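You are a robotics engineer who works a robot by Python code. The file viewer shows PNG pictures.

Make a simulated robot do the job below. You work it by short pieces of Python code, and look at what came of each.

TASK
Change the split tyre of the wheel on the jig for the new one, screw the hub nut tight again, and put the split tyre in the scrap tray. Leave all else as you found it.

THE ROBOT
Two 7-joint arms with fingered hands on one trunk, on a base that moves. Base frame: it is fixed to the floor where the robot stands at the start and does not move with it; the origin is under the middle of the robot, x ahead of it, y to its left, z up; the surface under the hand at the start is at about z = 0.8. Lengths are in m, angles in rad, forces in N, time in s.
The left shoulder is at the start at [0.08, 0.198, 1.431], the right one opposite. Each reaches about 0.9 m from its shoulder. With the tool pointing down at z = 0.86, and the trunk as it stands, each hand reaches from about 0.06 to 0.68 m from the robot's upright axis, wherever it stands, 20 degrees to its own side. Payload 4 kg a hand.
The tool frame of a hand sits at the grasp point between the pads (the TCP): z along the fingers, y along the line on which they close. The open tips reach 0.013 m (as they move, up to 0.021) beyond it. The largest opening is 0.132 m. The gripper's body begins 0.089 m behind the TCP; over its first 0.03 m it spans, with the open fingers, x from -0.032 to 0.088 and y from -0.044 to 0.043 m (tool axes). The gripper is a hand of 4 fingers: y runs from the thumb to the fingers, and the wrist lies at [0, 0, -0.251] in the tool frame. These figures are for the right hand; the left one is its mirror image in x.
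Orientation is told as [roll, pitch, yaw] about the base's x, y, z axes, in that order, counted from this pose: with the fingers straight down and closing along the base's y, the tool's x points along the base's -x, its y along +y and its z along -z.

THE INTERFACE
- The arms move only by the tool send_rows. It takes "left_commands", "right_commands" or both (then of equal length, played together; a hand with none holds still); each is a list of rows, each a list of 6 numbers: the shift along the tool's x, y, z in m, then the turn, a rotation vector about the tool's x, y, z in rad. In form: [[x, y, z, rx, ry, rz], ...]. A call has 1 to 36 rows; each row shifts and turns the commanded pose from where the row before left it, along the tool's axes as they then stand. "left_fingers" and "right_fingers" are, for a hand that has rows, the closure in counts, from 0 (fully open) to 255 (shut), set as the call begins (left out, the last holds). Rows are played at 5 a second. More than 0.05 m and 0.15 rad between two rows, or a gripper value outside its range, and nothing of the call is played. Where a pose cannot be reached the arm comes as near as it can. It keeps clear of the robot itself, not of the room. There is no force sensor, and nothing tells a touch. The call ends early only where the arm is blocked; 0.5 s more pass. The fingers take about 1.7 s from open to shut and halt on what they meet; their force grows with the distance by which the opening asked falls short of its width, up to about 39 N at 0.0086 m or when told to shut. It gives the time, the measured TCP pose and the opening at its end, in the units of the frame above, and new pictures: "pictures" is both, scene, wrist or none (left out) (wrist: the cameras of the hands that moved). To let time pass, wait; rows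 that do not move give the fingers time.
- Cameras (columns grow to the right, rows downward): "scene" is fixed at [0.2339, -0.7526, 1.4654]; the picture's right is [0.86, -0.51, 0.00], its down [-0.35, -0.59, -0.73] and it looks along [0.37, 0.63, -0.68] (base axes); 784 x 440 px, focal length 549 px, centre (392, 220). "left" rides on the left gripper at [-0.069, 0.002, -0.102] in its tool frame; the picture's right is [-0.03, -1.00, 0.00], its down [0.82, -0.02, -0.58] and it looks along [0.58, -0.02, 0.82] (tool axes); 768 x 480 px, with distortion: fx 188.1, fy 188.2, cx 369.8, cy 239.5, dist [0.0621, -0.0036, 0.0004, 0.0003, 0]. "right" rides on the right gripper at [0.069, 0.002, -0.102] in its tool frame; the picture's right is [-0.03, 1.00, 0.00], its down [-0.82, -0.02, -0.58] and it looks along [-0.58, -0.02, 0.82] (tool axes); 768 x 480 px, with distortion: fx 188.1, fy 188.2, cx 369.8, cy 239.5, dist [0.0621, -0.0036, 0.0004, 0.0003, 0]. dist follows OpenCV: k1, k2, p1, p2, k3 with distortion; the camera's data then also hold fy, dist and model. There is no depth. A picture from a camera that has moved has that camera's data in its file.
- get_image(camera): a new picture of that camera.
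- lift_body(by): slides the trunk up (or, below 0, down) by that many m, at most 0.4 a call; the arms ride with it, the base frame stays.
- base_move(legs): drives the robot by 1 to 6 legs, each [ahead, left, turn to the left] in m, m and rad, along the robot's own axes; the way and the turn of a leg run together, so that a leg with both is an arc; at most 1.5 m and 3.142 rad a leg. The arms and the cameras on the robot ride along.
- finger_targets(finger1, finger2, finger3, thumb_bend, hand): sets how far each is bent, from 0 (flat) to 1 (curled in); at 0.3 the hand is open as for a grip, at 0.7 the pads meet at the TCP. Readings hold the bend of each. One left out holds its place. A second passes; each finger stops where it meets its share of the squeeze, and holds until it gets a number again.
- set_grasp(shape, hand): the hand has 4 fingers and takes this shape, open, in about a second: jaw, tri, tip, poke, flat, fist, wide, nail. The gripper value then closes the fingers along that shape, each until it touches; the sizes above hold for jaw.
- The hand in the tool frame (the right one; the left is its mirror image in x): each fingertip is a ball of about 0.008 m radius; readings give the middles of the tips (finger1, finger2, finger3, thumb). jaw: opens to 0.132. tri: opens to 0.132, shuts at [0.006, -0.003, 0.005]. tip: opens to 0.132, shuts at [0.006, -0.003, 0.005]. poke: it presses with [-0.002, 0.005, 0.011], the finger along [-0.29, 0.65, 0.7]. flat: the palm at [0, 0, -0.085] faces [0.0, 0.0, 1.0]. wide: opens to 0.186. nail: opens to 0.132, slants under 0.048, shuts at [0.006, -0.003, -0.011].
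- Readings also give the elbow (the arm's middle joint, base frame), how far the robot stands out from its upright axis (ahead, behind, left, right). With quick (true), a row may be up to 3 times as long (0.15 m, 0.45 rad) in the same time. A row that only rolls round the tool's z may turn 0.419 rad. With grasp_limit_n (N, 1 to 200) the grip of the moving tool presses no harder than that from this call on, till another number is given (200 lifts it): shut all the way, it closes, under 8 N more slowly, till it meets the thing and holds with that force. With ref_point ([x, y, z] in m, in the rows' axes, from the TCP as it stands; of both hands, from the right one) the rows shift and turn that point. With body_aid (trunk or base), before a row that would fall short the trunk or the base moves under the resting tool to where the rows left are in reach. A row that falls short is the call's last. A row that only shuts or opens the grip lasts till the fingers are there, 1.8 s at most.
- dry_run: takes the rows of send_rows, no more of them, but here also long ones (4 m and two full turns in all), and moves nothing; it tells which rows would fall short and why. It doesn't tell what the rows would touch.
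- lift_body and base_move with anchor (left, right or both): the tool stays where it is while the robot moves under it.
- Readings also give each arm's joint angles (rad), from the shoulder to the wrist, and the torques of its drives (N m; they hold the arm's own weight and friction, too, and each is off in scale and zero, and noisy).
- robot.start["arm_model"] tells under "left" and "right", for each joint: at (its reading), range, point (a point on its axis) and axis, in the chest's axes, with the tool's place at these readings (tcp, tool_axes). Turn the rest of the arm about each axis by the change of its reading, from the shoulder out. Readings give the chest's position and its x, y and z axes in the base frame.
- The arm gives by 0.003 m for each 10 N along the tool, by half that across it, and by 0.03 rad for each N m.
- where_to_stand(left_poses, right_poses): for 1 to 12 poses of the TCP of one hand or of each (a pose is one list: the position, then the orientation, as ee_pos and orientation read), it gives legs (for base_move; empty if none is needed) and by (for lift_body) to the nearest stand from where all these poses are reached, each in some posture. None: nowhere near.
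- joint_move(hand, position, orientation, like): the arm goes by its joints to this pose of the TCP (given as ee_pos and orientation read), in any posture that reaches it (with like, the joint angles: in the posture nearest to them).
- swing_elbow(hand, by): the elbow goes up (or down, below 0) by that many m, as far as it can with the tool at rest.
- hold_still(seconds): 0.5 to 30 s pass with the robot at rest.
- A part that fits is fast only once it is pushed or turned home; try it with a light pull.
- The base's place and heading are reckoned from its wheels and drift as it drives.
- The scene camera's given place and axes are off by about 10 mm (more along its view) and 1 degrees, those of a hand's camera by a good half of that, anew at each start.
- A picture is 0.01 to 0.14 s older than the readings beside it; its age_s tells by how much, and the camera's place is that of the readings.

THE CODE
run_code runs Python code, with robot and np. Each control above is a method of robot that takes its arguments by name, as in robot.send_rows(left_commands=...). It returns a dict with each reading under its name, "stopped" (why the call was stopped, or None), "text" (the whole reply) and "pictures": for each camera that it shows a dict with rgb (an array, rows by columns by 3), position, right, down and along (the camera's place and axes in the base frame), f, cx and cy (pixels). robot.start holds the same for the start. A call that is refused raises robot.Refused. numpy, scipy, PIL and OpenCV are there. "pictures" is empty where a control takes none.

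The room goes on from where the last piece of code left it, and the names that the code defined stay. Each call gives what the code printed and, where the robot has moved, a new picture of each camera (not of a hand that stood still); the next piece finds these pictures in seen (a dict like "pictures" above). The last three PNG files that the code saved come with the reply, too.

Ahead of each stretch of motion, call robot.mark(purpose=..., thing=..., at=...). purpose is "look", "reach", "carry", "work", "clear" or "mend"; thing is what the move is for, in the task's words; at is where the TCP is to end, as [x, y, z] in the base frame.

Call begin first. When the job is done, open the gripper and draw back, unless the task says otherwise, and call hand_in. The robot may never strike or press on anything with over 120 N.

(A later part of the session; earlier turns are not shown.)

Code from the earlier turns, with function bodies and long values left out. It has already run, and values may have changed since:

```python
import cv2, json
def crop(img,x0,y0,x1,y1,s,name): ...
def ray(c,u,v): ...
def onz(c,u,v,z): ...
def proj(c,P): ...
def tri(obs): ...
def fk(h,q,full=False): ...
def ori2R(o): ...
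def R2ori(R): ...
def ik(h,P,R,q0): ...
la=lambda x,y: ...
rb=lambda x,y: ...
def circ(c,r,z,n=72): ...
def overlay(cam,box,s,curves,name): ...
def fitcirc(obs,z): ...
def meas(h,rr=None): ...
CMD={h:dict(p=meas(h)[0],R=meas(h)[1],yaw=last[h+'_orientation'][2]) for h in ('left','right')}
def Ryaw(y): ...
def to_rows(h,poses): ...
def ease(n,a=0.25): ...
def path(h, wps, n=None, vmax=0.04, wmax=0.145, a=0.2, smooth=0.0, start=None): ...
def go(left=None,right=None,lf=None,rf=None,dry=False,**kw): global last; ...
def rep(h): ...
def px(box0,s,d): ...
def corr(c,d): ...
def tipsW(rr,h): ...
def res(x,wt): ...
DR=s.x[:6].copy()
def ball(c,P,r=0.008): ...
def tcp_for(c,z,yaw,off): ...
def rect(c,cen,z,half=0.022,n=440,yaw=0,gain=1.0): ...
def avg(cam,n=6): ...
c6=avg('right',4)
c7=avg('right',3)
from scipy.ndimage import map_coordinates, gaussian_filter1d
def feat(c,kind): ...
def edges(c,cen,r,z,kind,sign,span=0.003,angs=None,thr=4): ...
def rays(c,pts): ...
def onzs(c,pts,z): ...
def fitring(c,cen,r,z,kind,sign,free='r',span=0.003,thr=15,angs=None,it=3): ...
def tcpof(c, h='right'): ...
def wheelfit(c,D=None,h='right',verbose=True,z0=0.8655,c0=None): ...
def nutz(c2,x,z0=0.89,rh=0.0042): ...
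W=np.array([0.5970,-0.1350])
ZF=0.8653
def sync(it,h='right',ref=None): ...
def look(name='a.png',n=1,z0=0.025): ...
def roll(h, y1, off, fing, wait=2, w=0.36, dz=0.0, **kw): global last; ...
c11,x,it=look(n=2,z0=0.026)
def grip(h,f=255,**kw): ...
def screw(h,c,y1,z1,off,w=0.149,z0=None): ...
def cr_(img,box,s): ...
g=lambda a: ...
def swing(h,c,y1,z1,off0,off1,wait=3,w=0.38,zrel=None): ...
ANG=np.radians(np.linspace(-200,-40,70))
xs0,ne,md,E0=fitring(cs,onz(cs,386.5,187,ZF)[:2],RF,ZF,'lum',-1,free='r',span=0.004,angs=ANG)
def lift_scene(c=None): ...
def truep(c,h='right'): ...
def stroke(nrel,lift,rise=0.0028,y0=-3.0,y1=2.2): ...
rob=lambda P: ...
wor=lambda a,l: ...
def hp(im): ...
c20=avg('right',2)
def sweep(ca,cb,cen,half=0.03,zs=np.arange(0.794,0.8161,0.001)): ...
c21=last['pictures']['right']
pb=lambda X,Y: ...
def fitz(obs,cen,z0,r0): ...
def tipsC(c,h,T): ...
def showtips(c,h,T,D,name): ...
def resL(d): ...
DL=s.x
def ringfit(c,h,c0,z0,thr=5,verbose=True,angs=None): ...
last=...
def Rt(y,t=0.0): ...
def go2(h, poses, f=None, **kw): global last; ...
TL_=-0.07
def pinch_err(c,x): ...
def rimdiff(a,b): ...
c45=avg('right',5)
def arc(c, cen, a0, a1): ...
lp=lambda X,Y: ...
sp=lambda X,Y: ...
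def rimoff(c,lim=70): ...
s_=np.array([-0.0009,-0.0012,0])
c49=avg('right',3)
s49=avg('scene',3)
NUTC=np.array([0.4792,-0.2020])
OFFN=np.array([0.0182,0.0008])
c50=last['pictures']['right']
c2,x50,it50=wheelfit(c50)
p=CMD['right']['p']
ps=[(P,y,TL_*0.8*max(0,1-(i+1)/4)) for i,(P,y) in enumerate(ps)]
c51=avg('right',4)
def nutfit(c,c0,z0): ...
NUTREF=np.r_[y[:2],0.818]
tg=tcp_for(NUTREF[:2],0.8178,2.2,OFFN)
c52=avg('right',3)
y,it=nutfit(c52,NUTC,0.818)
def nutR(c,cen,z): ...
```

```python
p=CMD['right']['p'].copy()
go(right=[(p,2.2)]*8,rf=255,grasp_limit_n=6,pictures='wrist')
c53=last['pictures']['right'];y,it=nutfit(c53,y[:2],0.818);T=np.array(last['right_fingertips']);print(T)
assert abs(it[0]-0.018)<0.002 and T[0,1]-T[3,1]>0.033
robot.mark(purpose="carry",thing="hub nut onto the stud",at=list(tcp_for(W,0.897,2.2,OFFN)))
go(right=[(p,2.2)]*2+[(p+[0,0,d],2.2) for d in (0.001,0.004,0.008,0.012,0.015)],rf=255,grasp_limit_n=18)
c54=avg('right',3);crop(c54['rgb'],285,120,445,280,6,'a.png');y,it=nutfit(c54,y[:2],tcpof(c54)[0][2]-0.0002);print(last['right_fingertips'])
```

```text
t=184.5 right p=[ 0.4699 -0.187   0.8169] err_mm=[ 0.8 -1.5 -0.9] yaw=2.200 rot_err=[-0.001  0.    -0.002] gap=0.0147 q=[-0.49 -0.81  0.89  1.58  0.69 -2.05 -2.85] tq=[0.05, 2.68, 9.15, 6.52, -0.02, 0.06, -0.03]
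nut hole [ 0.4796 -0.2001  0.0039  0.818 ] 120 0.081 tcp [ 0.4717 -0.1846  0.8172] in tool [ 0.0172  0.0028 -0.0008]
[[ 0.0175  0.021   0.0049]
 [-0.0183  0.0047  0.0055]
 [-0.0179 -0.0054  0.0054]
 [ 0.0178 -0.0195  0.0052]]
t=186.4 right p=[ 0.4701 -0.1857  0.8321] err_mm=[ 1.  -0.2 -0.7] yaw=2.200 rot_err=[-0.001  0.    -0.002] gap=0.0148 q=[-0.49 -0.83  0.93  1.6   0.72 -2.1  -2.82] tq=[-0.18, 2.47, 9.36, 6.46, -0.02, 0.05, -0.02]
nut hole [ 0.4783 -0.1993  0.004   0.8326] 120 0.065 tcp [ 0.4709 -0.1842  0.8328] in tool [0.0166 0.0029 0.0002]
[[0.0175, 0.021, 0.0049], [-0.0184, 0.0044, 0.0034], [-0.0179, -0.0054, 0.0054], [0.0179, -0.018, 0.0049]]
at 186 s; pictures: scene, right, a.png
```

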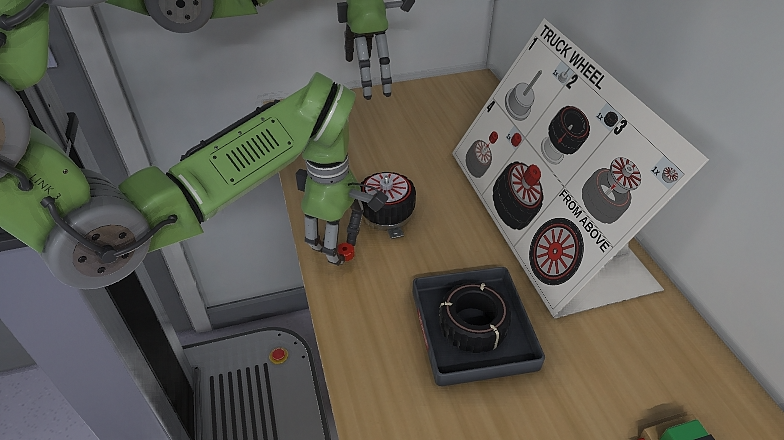

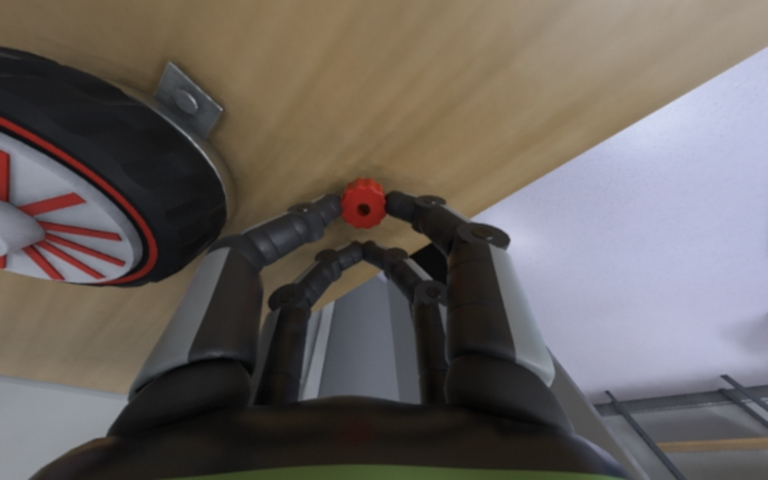

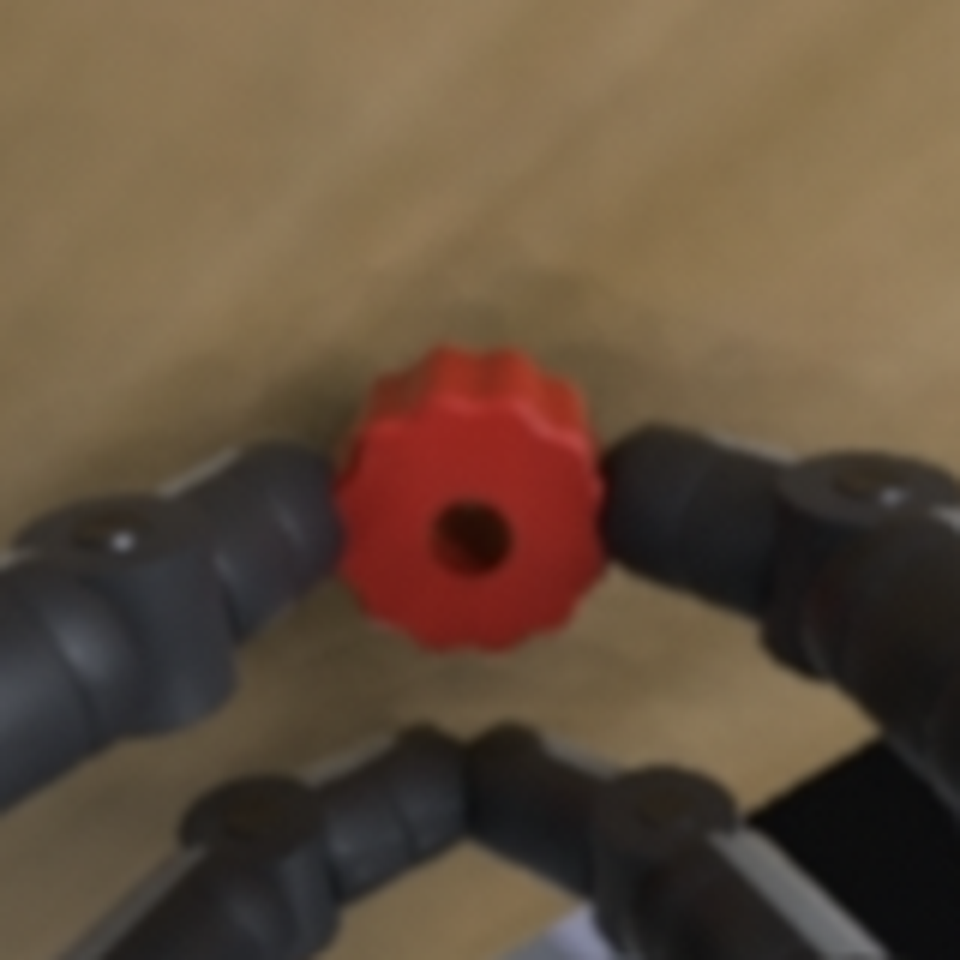

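```python
CMD['right']['p']=truep(c54);p=CMD['right']['p']
OFFN=np.array([0.0172,0.0028]);WS=np.array([0.5968,-0.1350])
tg=tcp_for(WS,0.907,2.2,OFFN)
robot.mark(purpose="carry",thing="hub nut onto the stud",at=[tg[0],tg[1],0.897])
ps=path('right',[(*(p+(tg-p)*0.1)[:2],0.915,2.2),(tg[0],tg[1],0.918,2.2),(*tg,2.2)],vmax=0.02,smooth=0.03,a=0.25)
go(right=ps)
c55=avg('right',5);l55=avg('left',5);s55=avg('scene',5);print(last['right_fingertips'])
c2,x,it=wheelfit(c55);xr,itr=ringfit(c55,'right',W,0.862,angs=arc(c55,W,-95,95))
crop(c55['rgb'],285,95,445,255,6,'a.png');crop(l55['rgb'],580,180,720,280,9,'b.png');crop(s55['rgb'],360,145,415,205,16,'c.png')
```

```text
t=189.4 right p=[ 0.5888 -0.1208  0.9063] err_mm=[-0.1 -1.4 -0.7] yaw=2.200 rot_err=[-0.003  0.002 -0.002] gap=0.0148 q=[-0.59 -0.45  1.17  1.15  0.9  -2.39 -2.54] tq=[-0.36, 8.36, 12.58, 6.57, -0.09, 0.15, -0.08]
[[0.0175, 0.021, 0.0049], [-0.0184, 0.0044, 0.0034], [-0.0179, -0.0054, 0.0054], [0.0179, -0.018, 0.0049]]
flange [ 0.5955 -0.1358  0.0358  0.8656] 77 0.086 tcp [ 0.589  -0.1216  0.9073] in tool [0.0155 0.0029 0.0416]
right ring [ 0.5957 -0.1361  0.862 ] 60 60 0.102 tcp [ 0.589  -0.1216  0.9073] in tool [0.0158 0.0029 0.0453]
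at 189 s; pictures: scene, right, a.png, b.png, c.png
```

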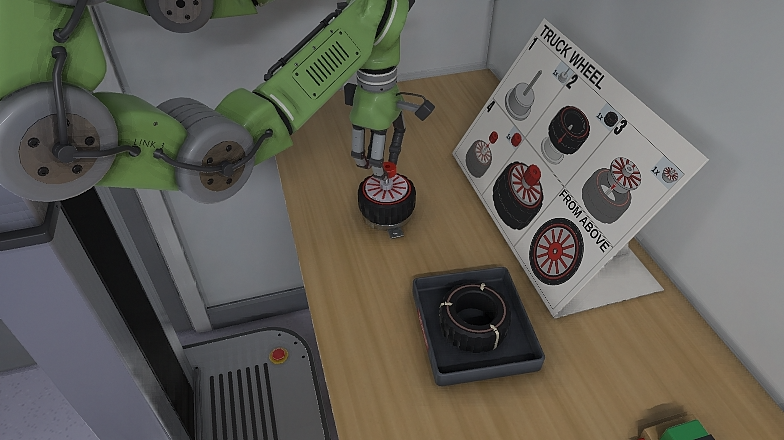

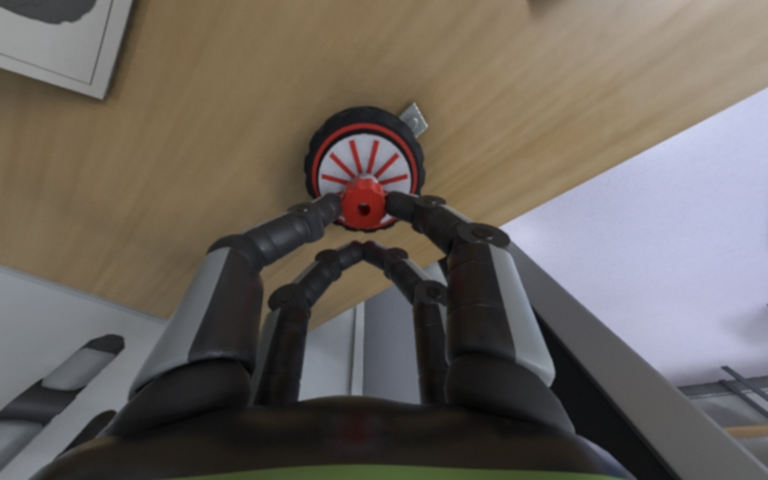

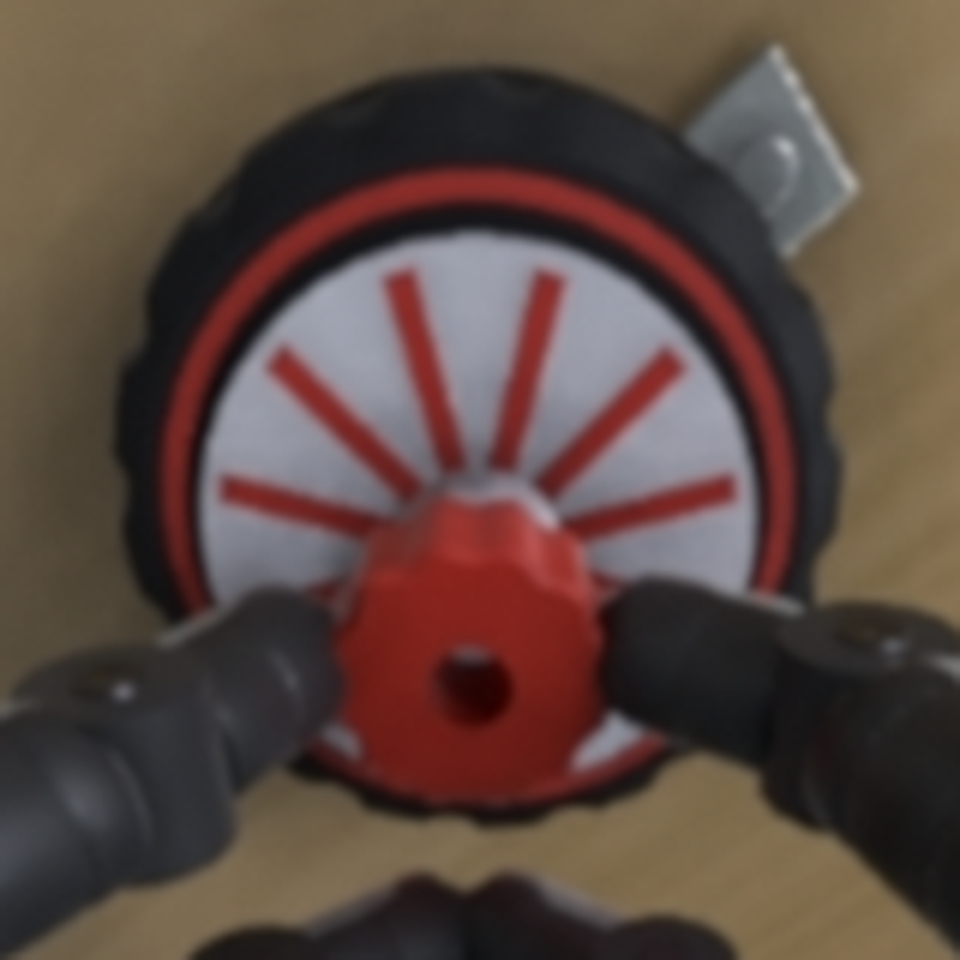

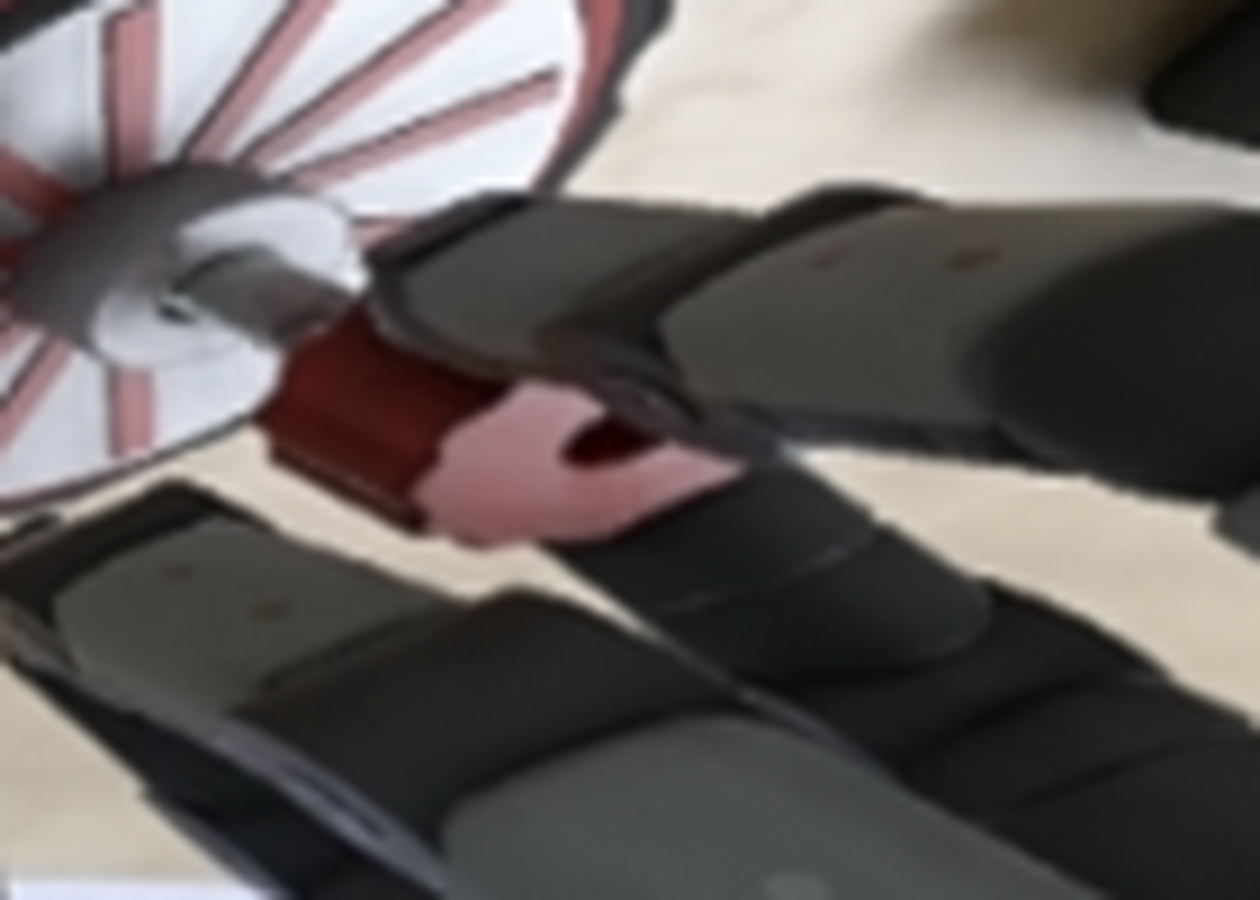

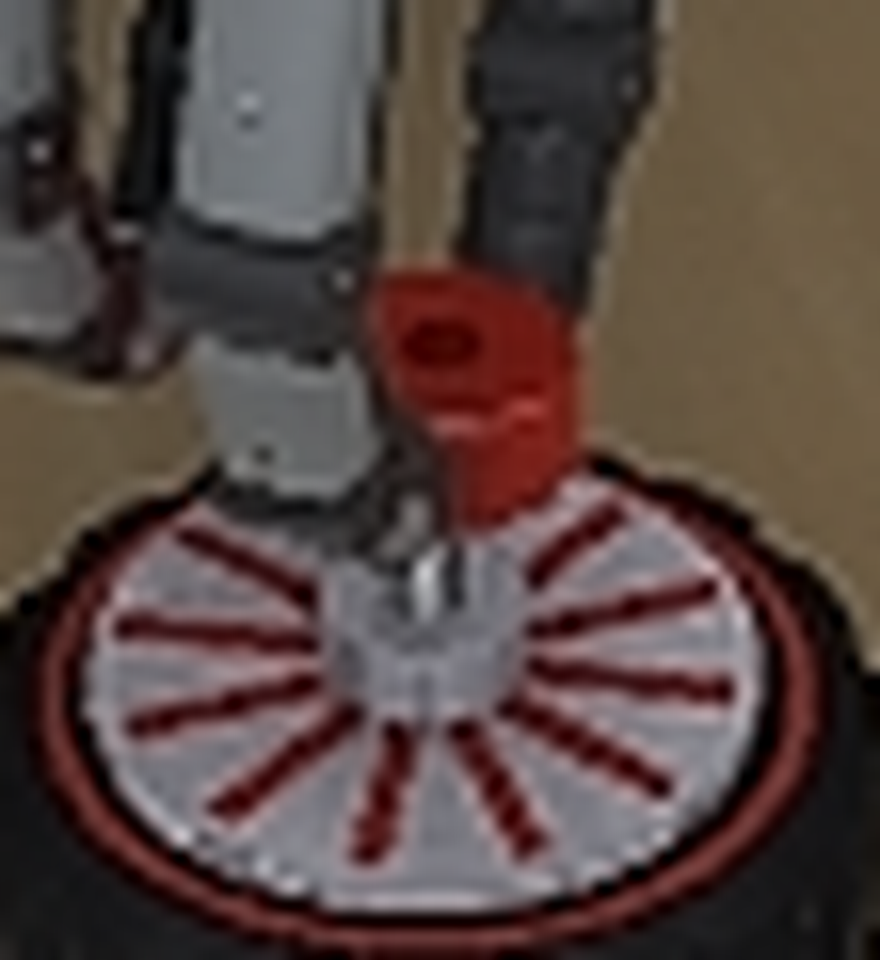

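```python
F0=np.r_[W,ZF]   # flange centre, as the common origin
def anchor(c2,xfit):
    c=dict(c2);c['position']=c2['position']+F0-xfit;return c
cR=anchor(c2,x[[0,1,3]])
l55c=corr(l55,DL);s55c=dict(s55)
def anchor_px(c,uv,P):
    o,d=ray(c,*uv);t=(P-o)@d;c=dict(c);c['position']=c['position']+(P-(o+t*d));return c
BOSS=F0+[0,0,0.009]
cL=anchor_px(l55c,(580+228/9-.5,180+283/9-.5),BOSS)
xs_=fitring(s55,xs0[:2],0.0353,ZF,'lum',-1,free='r',span=0.004,angs=ANG)[0];cS=anchor(s55c,np.r_[xs_[:2],ZF])
oR=(cR,285+473/6-.5,95+686/6-.5);oL=(cL,580+612/9-.5,180+440/9-.5);oS=(cS,360+440/16-.5,145+342/16-.5)
for nm,ob in dict(RL=[oR,oL],RS=[oR,oS],LS=[oL,oS],all=[oR,oL,oS]).items():
    P,e=tri(ob);print(nm,((P-F0)*1000).round(1),np.round(np.array(e)*1000,1))
NTOP=P
def lobed(P,ax,R=0.0137):
    ax=np.array(ax,float);ax/=np.linalg.norm(ax);u=np.cross(ax,[0,1,0]);u/=np.linalg.norm(u);v=np.cross(ax,u);a=np.linspace(0,2*np.pi,60)
    return P+R*(np.outer(np.cos(a),u)+np.outer(np.sin(a),v))
up=np.array([0,0,1.])
cur=[lobed(NTOP,up),lobed(NTOP-0.015*up,up),lobed(NTOP,up,0.004),circ(W,0.0108,BOSS[2]),circ(W,0.003,ZF+0.0222)]
overlay(cL,(580,180,720,280),9,cur,'b.png');overlay(cR,(320,160,405,245),11,cur,'a.png');overlay(cS,(360,145,415,205),16,cur,'c.png')
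```

```text
RL [ 0.4 -1.1 41.5] [0.5 0.5]
RS [ 1.7 -2.9 47.8] [1.2 1.2]
LS [ 3.2  2.6 44.4] [0.6 0.6]
all [ 1.8 -0.1 44. ] [2.2 1.5 2.1]
at 189 s; pictures: b.png, a.png, c.png
```

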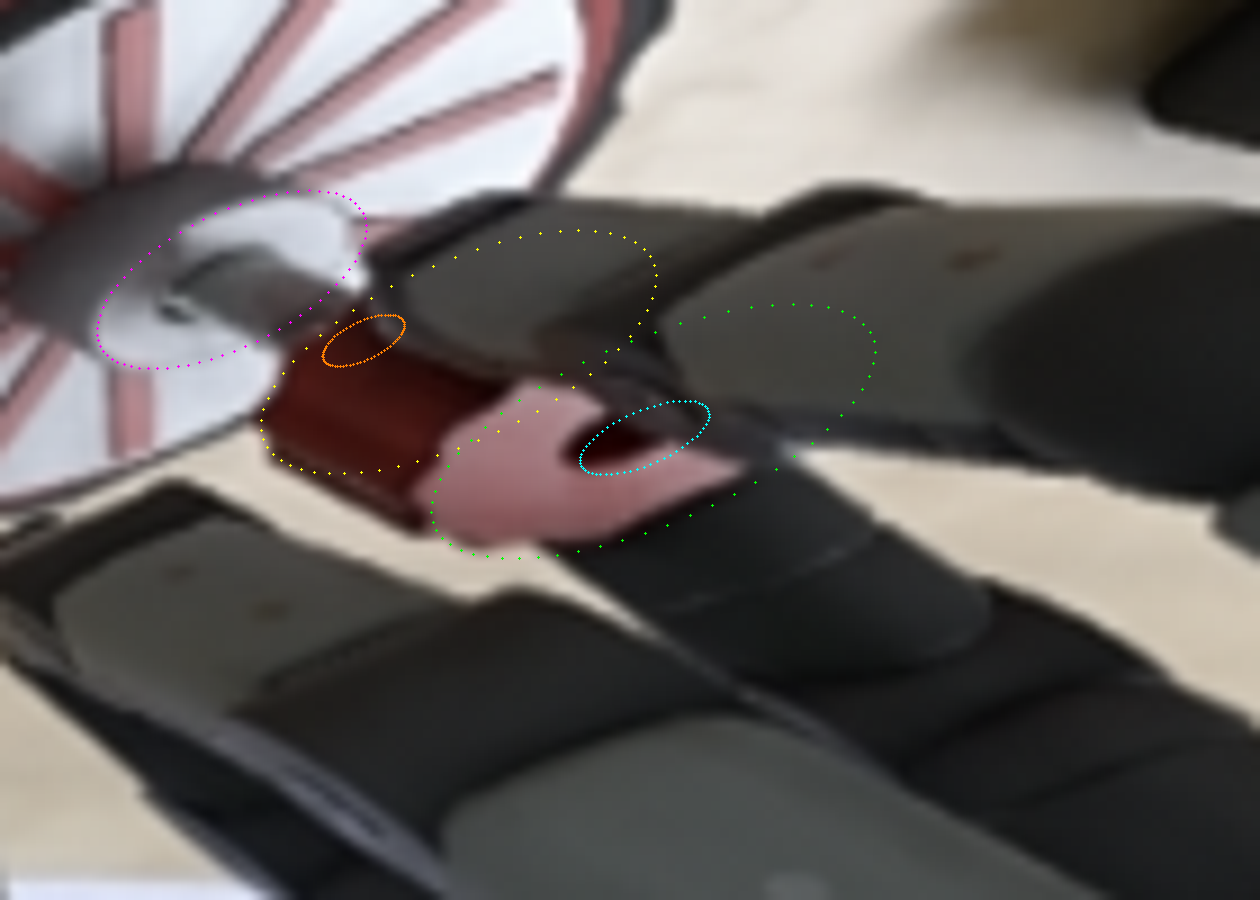

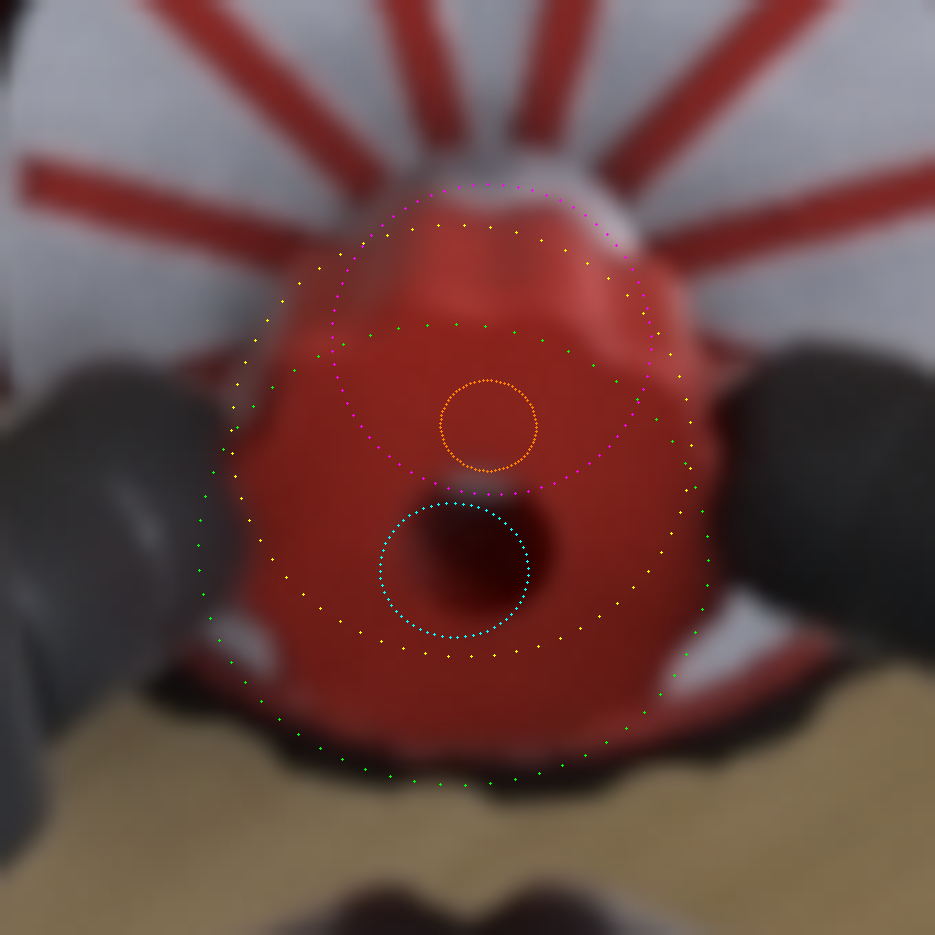

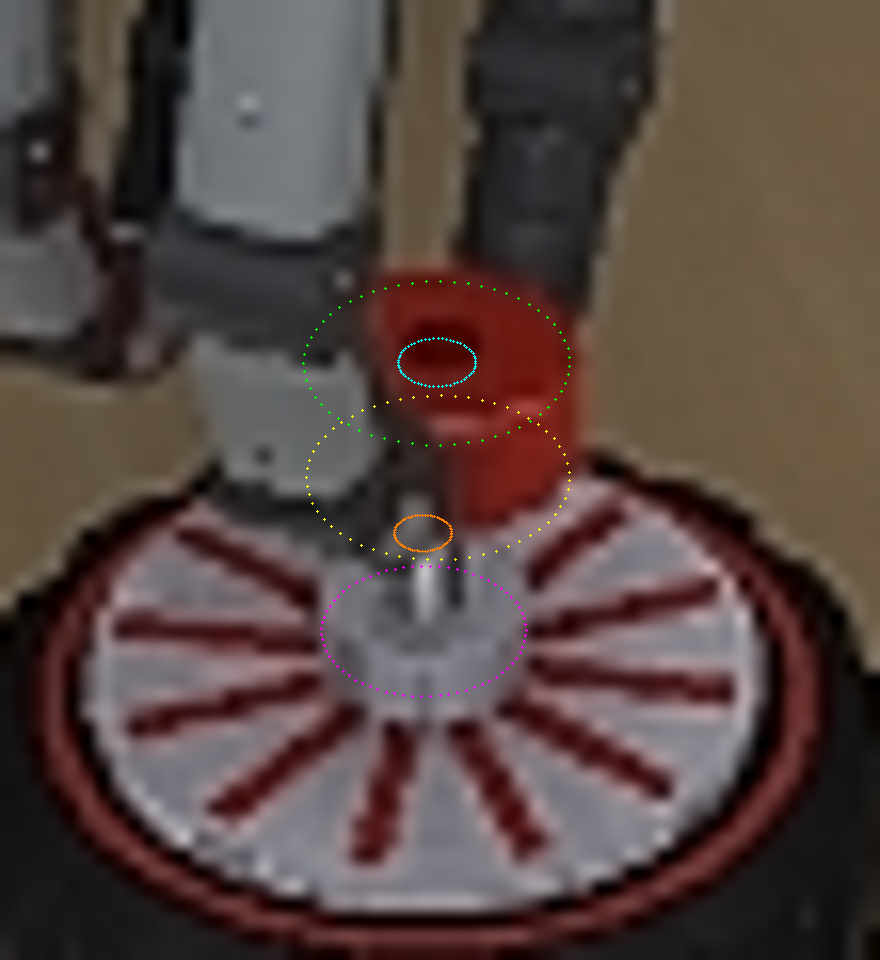

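```python
def nutmeas(c):
    F=feat(c,'red');u0=np.array([363.,208.])
    # hole centre
    for k in range(3):
        E=[]
        for a in np.linspace(0,2*np.pi,48,endpoint=False):
            rs=np.linspace(3,10,36);v=map_coordinates(F,[u0[1]+rs*np.sin(a),u0[0]+rs*np.cos(a)],order=1);g=np.gradient(gaussian_filter1d(v,2));i=np.argmax(g);E.append(u0+rs[i]*np.array([np.cos(a),np.sin(a)]))
        u0=np.array(cv2.fitEllipse(np.array(E,np.float32))[0])
    out=[]
    for sg,r0,r1 in ((1,14,25),(-1,24,38)):
        ds=[]
        for du in np.linspace(-7,7,29):
            rs=np.linspace(r0,r1,90);v=map_coordinates(F,[u0[1]+sg*rs,np.full(90,u0[0]+du)],order=1);g=-np.gradient(gaussian_filter1d(v,4));ds.append(rs[np.argmax(g)])
        out.append(np.mean(ds))
    return u0.round(2),np.round(out,2)
for n,c in dict(c21=c21,c52=c52,c53=c53,c54=c54,c20=c20).items(): print(n,nutmeas(c))
# model
c=corr(c52,DR);p,R=tcpof(c52)
for th in (0,0.05,0.1):
    top=np.array([0.0175,0.002,0.0]);ex=np.array([np.cos(th),0,-np.sin(th)]);ez=np.array([np.sin(th),0,np.cos(th)])
    q=proj(c,[p+R@v for v in (top,top-0.0134*ex,top+0.0134*ex+0.0145*ez)]);print(th,q[1,1]-q[0,1],q[0,1]-q[2,1])
```

```text
c21 (array([361.24, 207.45]), array([18.62, 28.63]))
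c52 (array([360.14, 207.27]), array([19.05, 28.82]))
c53 (array([362.65, 208.95]), array([18.58, 30.4 ]))
c54 (array([362.99, 209.17]), array([18.4 , 31.25]))
c20 (array([362.11, 210.1 ]), array([18.85, 30.35]))
0 19.03785358392048 30.28616373699049
0.05 18.468561685675326 31.100442222935527
0.1 17.861383981486654 31.851936919579657
at 189 s; pictures: none, as the robot has not moved
```

```python
c50c=corr(c50,DR)
for h in (0.021,0.0222,0.0235): print('stud top - flange',((onz(c50c,285+453/6-.5,90+644/6-.5,x50[3]+h)[:2]-x50[:2])*1000).round(1))
TN=-0.055;NTOPT=np.array([0.0168,0.0029,0.0])
sync(it)
def nutpose(z,yaw,t=TN,c=None,off=None):
    return (np.r_[W if c is None else c,z]-Rt(yaw,t)@(NTOPT if off is None else off),yaw,t)
p0=CMD['right']['p'].copy();tg=nutpose(ZF+0.0385,2.2)[0]
go2('right',[(p0+(tg-p0)*u,2.2,TN*u) for u in (0.4,0.8,1.0)])
def nutoff(c):
    c2,x,it=wheelfit(c,verbose=False);xr,itr=ringfit(c,'right',W,0.862,angs=arc(c,W,-90,90),verbose=False)
    p,R=tcpof(c);top=p+R@NTOPT
    d1=top-x[[0,1,3]];d2=top-xr-[0,0,0.0035]
    print('nut top - flange mm',(d1*1000).round(1),'by ring',(d2*1000).round(1),nutmeas(c));return (d1+d2)/2
c56=avg('right',4);d=nutoff(c56);l56=avg('left',4)
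crop(c56['rgb'],285,95,445,255,6,'a.png');crop(l56['rgb'],580,180,720,280,9,'b.png')
```

```text
stud top - flange [ 0.7 -0.7]
stud top - flange [ 0.8 -1.3]
stud top - flange [ 1.  -1.9]
sync by mm [ 1.3 -1.4 -0.1]
t=190.3 right p=[ 0.5879 -0.1212  0.9057] err_mm=[-1.6 -1.5  1. ] yaw=2.200 rot_err=[-0.002 -0.     0.001] gap=0.0148 q=[-0.56 -0.44  1.18  1.12  0.96 -2.4  -2.55] tq=[0.08, 9.27, 12.8, 5.98, 0.04, 0.05, -0.07]
nut top - flange mm [ 0.9  0.1 39.7] by ring [ 0.7  0.4 39.8] (array([363.08, 208.96]), array([18.36, 30.96]))
at 190 s; pictures: scene, right, a.png, b.png
```

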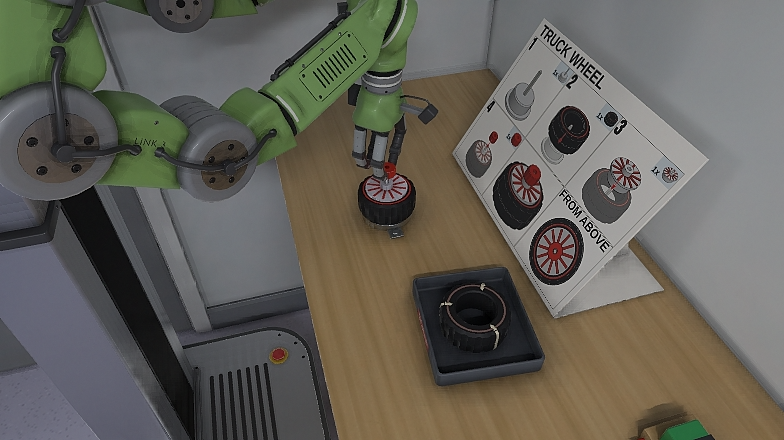

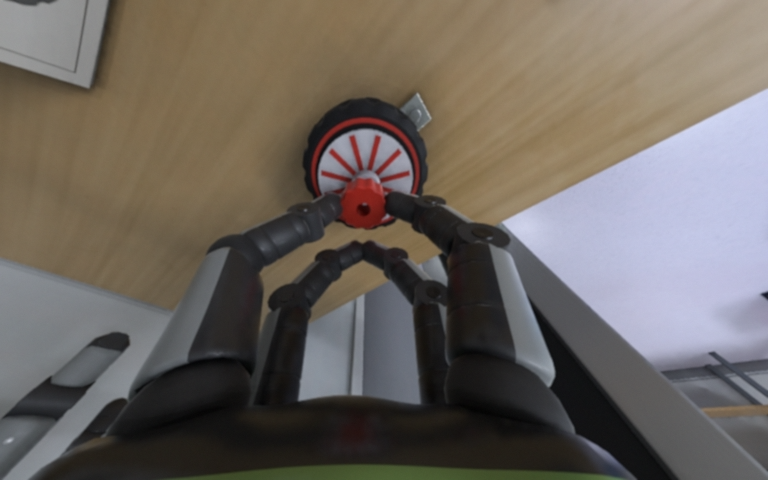

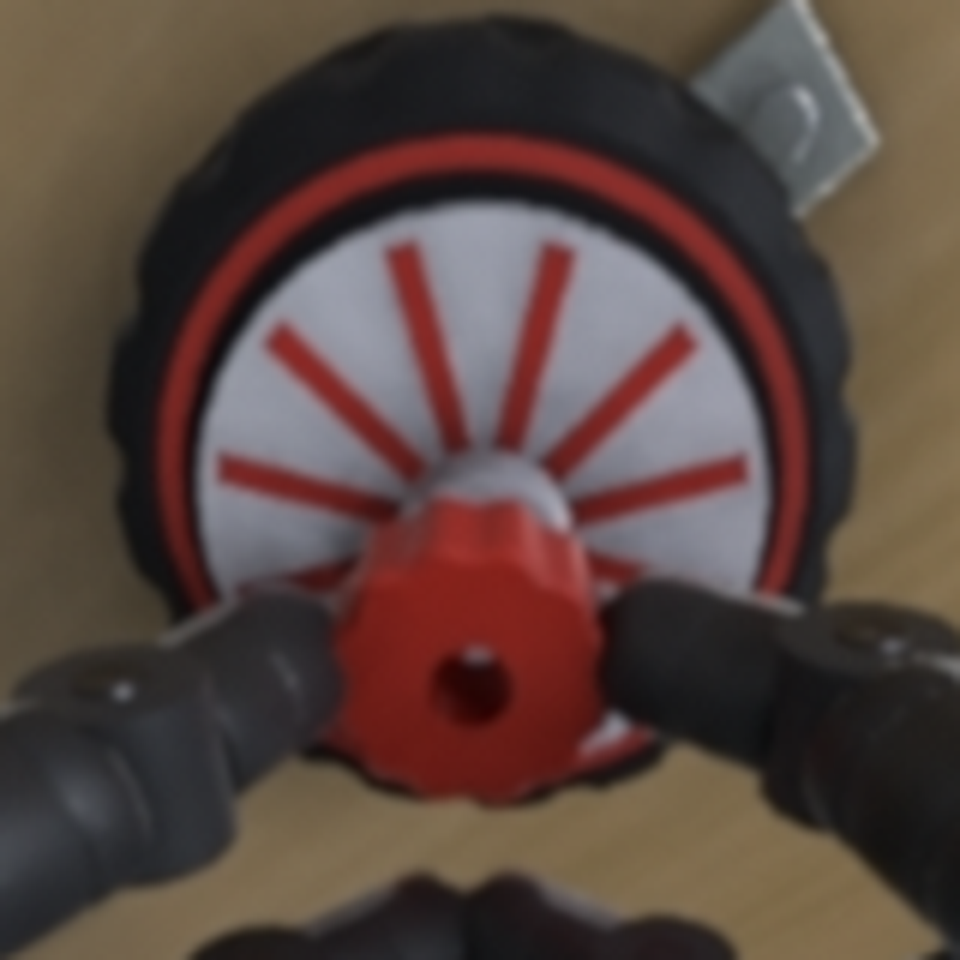

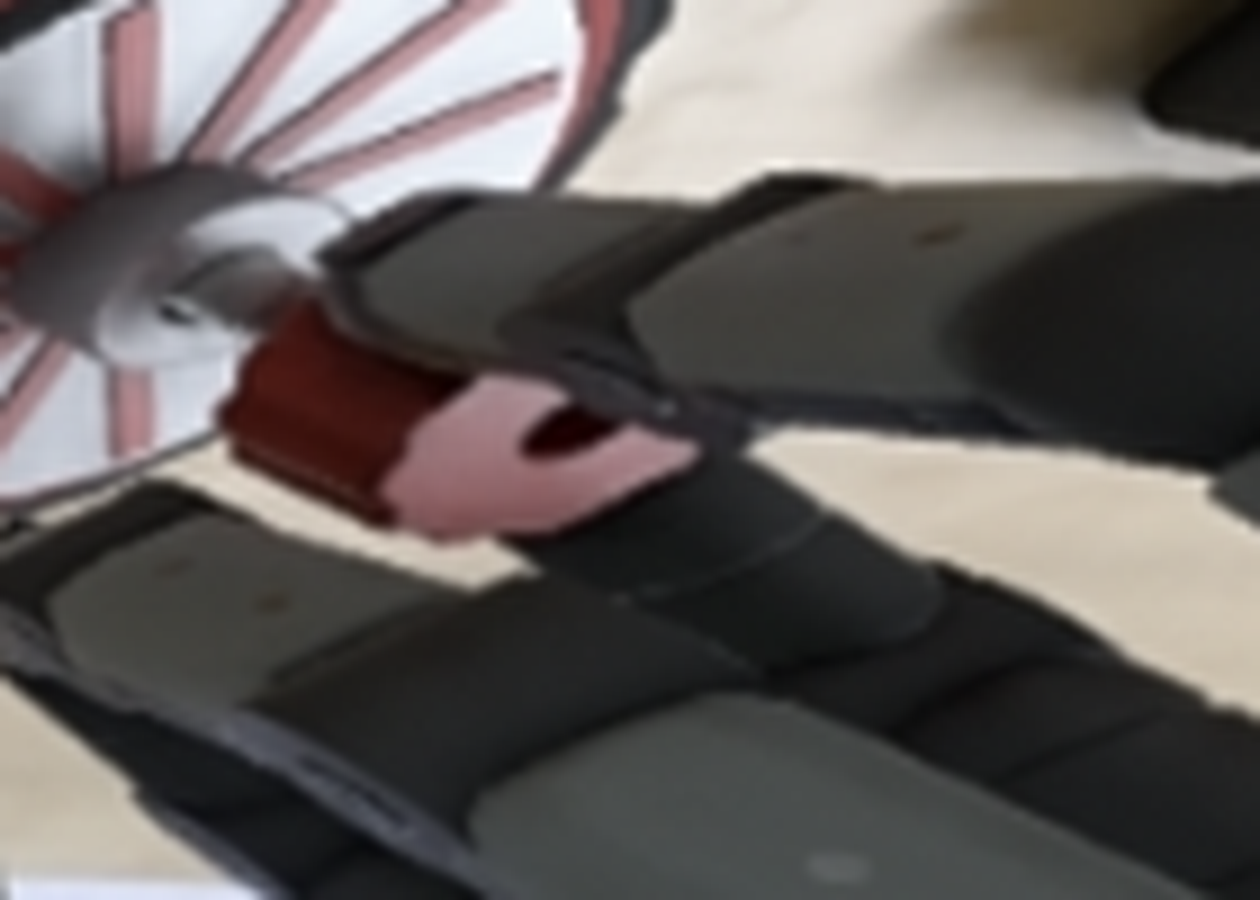

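```python
p=CMD['right']['p'].copy();s_=np.array([-0.0003,-0.0006,0])
go2('right',[(p+s_+[0,0,-k],2.2,TN) for k in (0.0015,0.003,0.0048,0.0065,0.008)])
c57=avg('right',4);d=nutoff(c57);l57=avg('left',4);print('lift',lift_scene(),last['right_fingertips'])
crop(c57['rgb'],285,95,445,255,6,'a.png');crop(l57['rgb'],580,180,720,280,9,'b.png')
```

```text
t=191.5 right p=[ 0.5884 -0.1218  0.8985] err_mm=[-0.8 -1.5  1.8] yaw=2.200 rot_err=[-0.002 -0.     0.001] gap=0.0148 q=[-0.56 -0.44  1.15  1.13  0.94 -2.37 -2.57] tq=[0.17, 9.25, 12.21, 6.61, -0.1, 0.09, -0.06]
nut top - flange mm [ 0.  -0.9 31.2] by ring [-0.2 -0.7 31.7] (array([363.01, 209.24]), array([21.47, 30.79]))
lift 0.58 [[0.0175, 0.021, 0.0049], [-0.0184, 0.0044, 0.0034], [-0.0179, -0.0054, 0.0054], [0.0179, -0.018, 0.0049]]
at 192 s; pictures: scene, right, a.png, b.png
```

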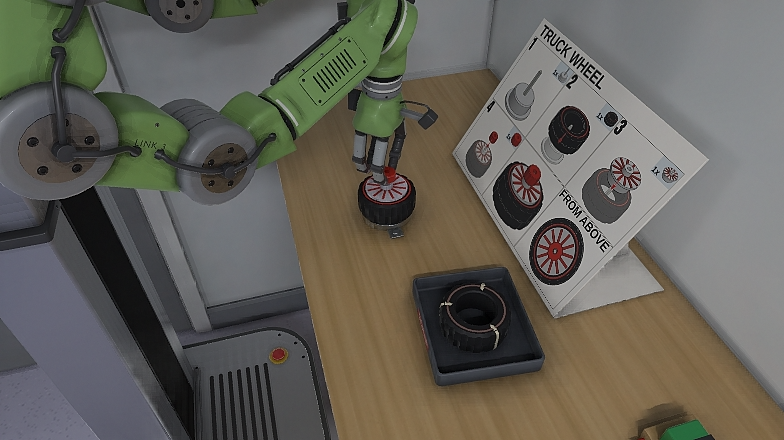

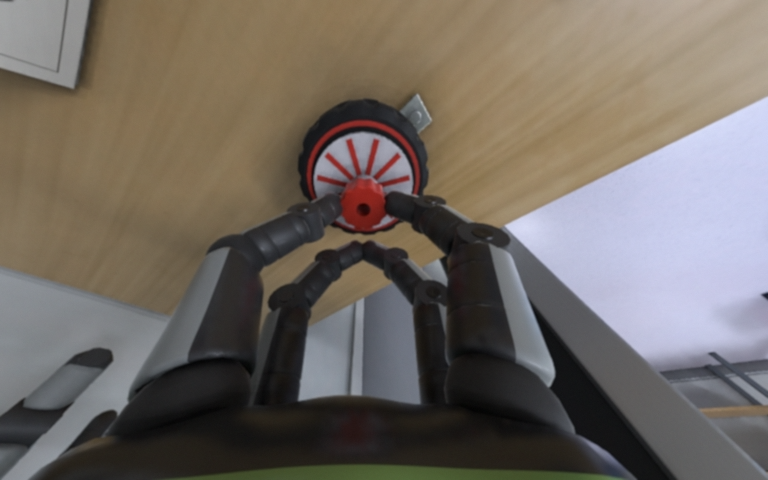

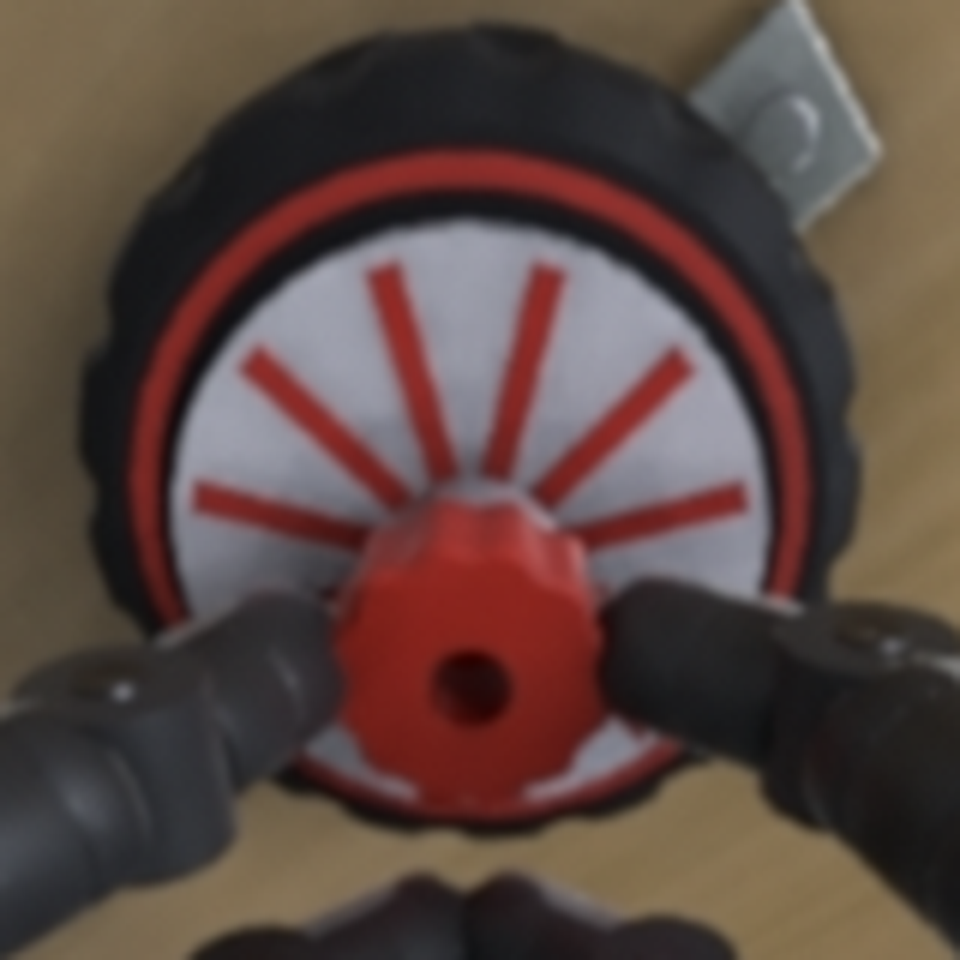

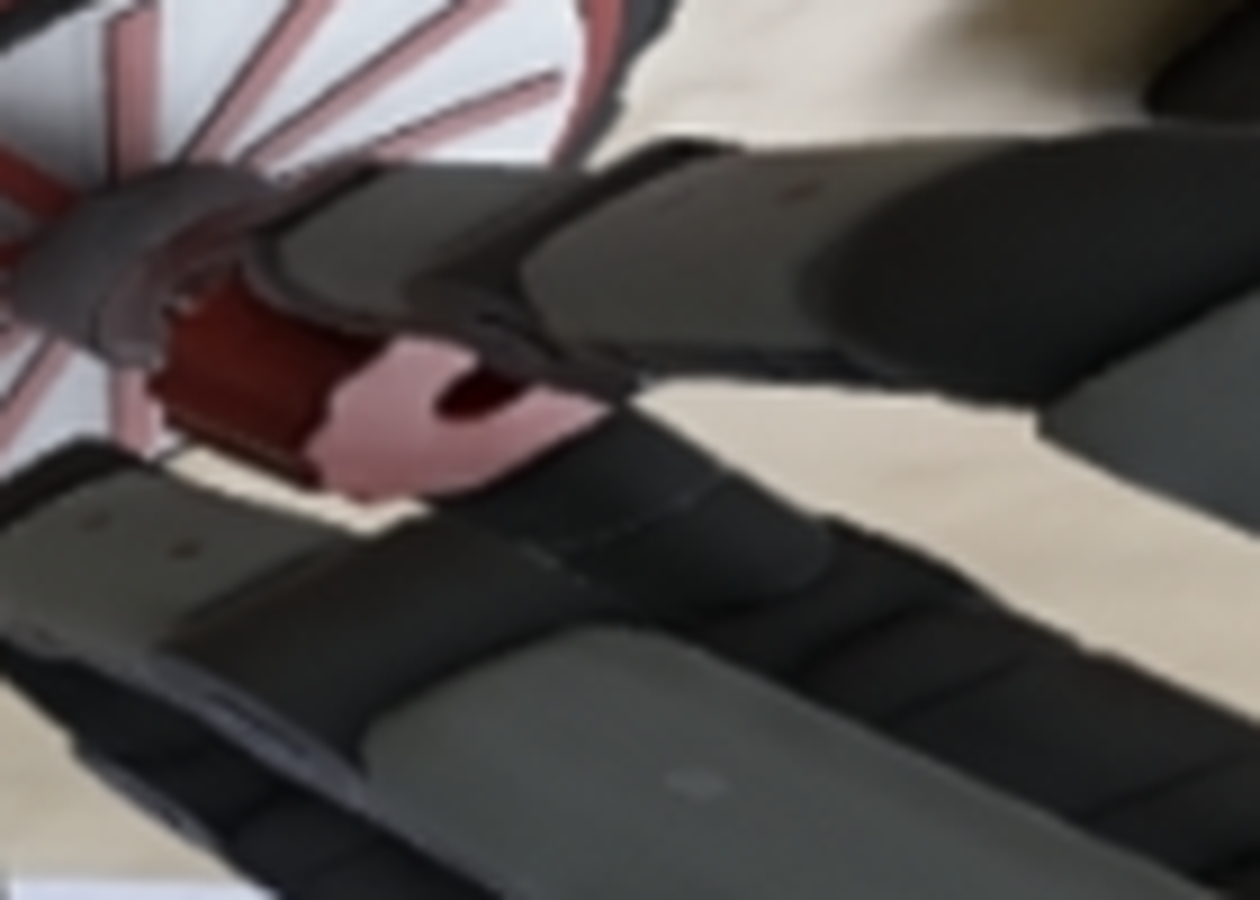

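```python
WS=W+np.array([0.0002,-0.0005])
ptrue=np.r_[W,ZF]+d-CMD['right']['R']@NTOPT;print('sync',(ptrue-CMD['right']['p'])*1000);CMD['right']['p']=ptrue
def helix(y0,y1,z0,z1,t,c,off,w=0.148,press=None):
    D=abs(y1-y0);n=max(1,int(np.ceil((D-0.15)/w)));st=np.r_[0.075,[(D-0.15)/n]*n,0.075];U=np.cumsum(st)/st.sum()
    return [nutpose(z0+(z1-z0)*u,y0+(y1-y0)*u,t,c,off) for u in U]
robot.mark(purpose="work",thing="screw on the hub nut",at=list(nutpose(ZF+0.0285,-2.95,c=WS)[0]))
go2('right',[nutpose(ZF+0.0297,2.2,c=WS)]+helix(2.2,-0.4,ZF+0.0294,ZF+0.0288,TN,WS,NTOPT))
c58=avg('right',3);d=nutoff(c58);print('lift',lift_scene(),last['right_fingertips'])
crop(c58['rgb'],285,95,445,255,6,'a.png');crop(avg('left',3)['rgb'],580,180,720,280,9,'b.png')
```

```text
sync [ 0.2004 -0.2343  0.9799]
t=195.9 right p=[ 0.6108 -0.1451  0.893 ] err_mm=[-0.7 -0.4 -2. ] yaw=-0.400 rot_err=[ 0.002  0.002 -0.003] gap=0.0148 q=[-0.53 -0.56  1.45  0.84  0.67 -2.07 -0.2 ] tq=[0.29, 7.28, 12.43, 5.66, -0.39, -0.19, -0.03]
nut top - flange mm [ 0.3 -1.1 27.7] by ring [ 0.2 -0.9 27.7] (array([363.25, 209.43]), array([20.22, 31.32]))
lift -0.71 [[0.0175, 0.021, 0.0049], [-0.0184, 0.0044, 0.0034], [-0.0179, -0.0054, 0.0054], [0.0179, -0.018, 0.0049]]
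at 196 s; pictures: scene, right, a.png, b.png
```

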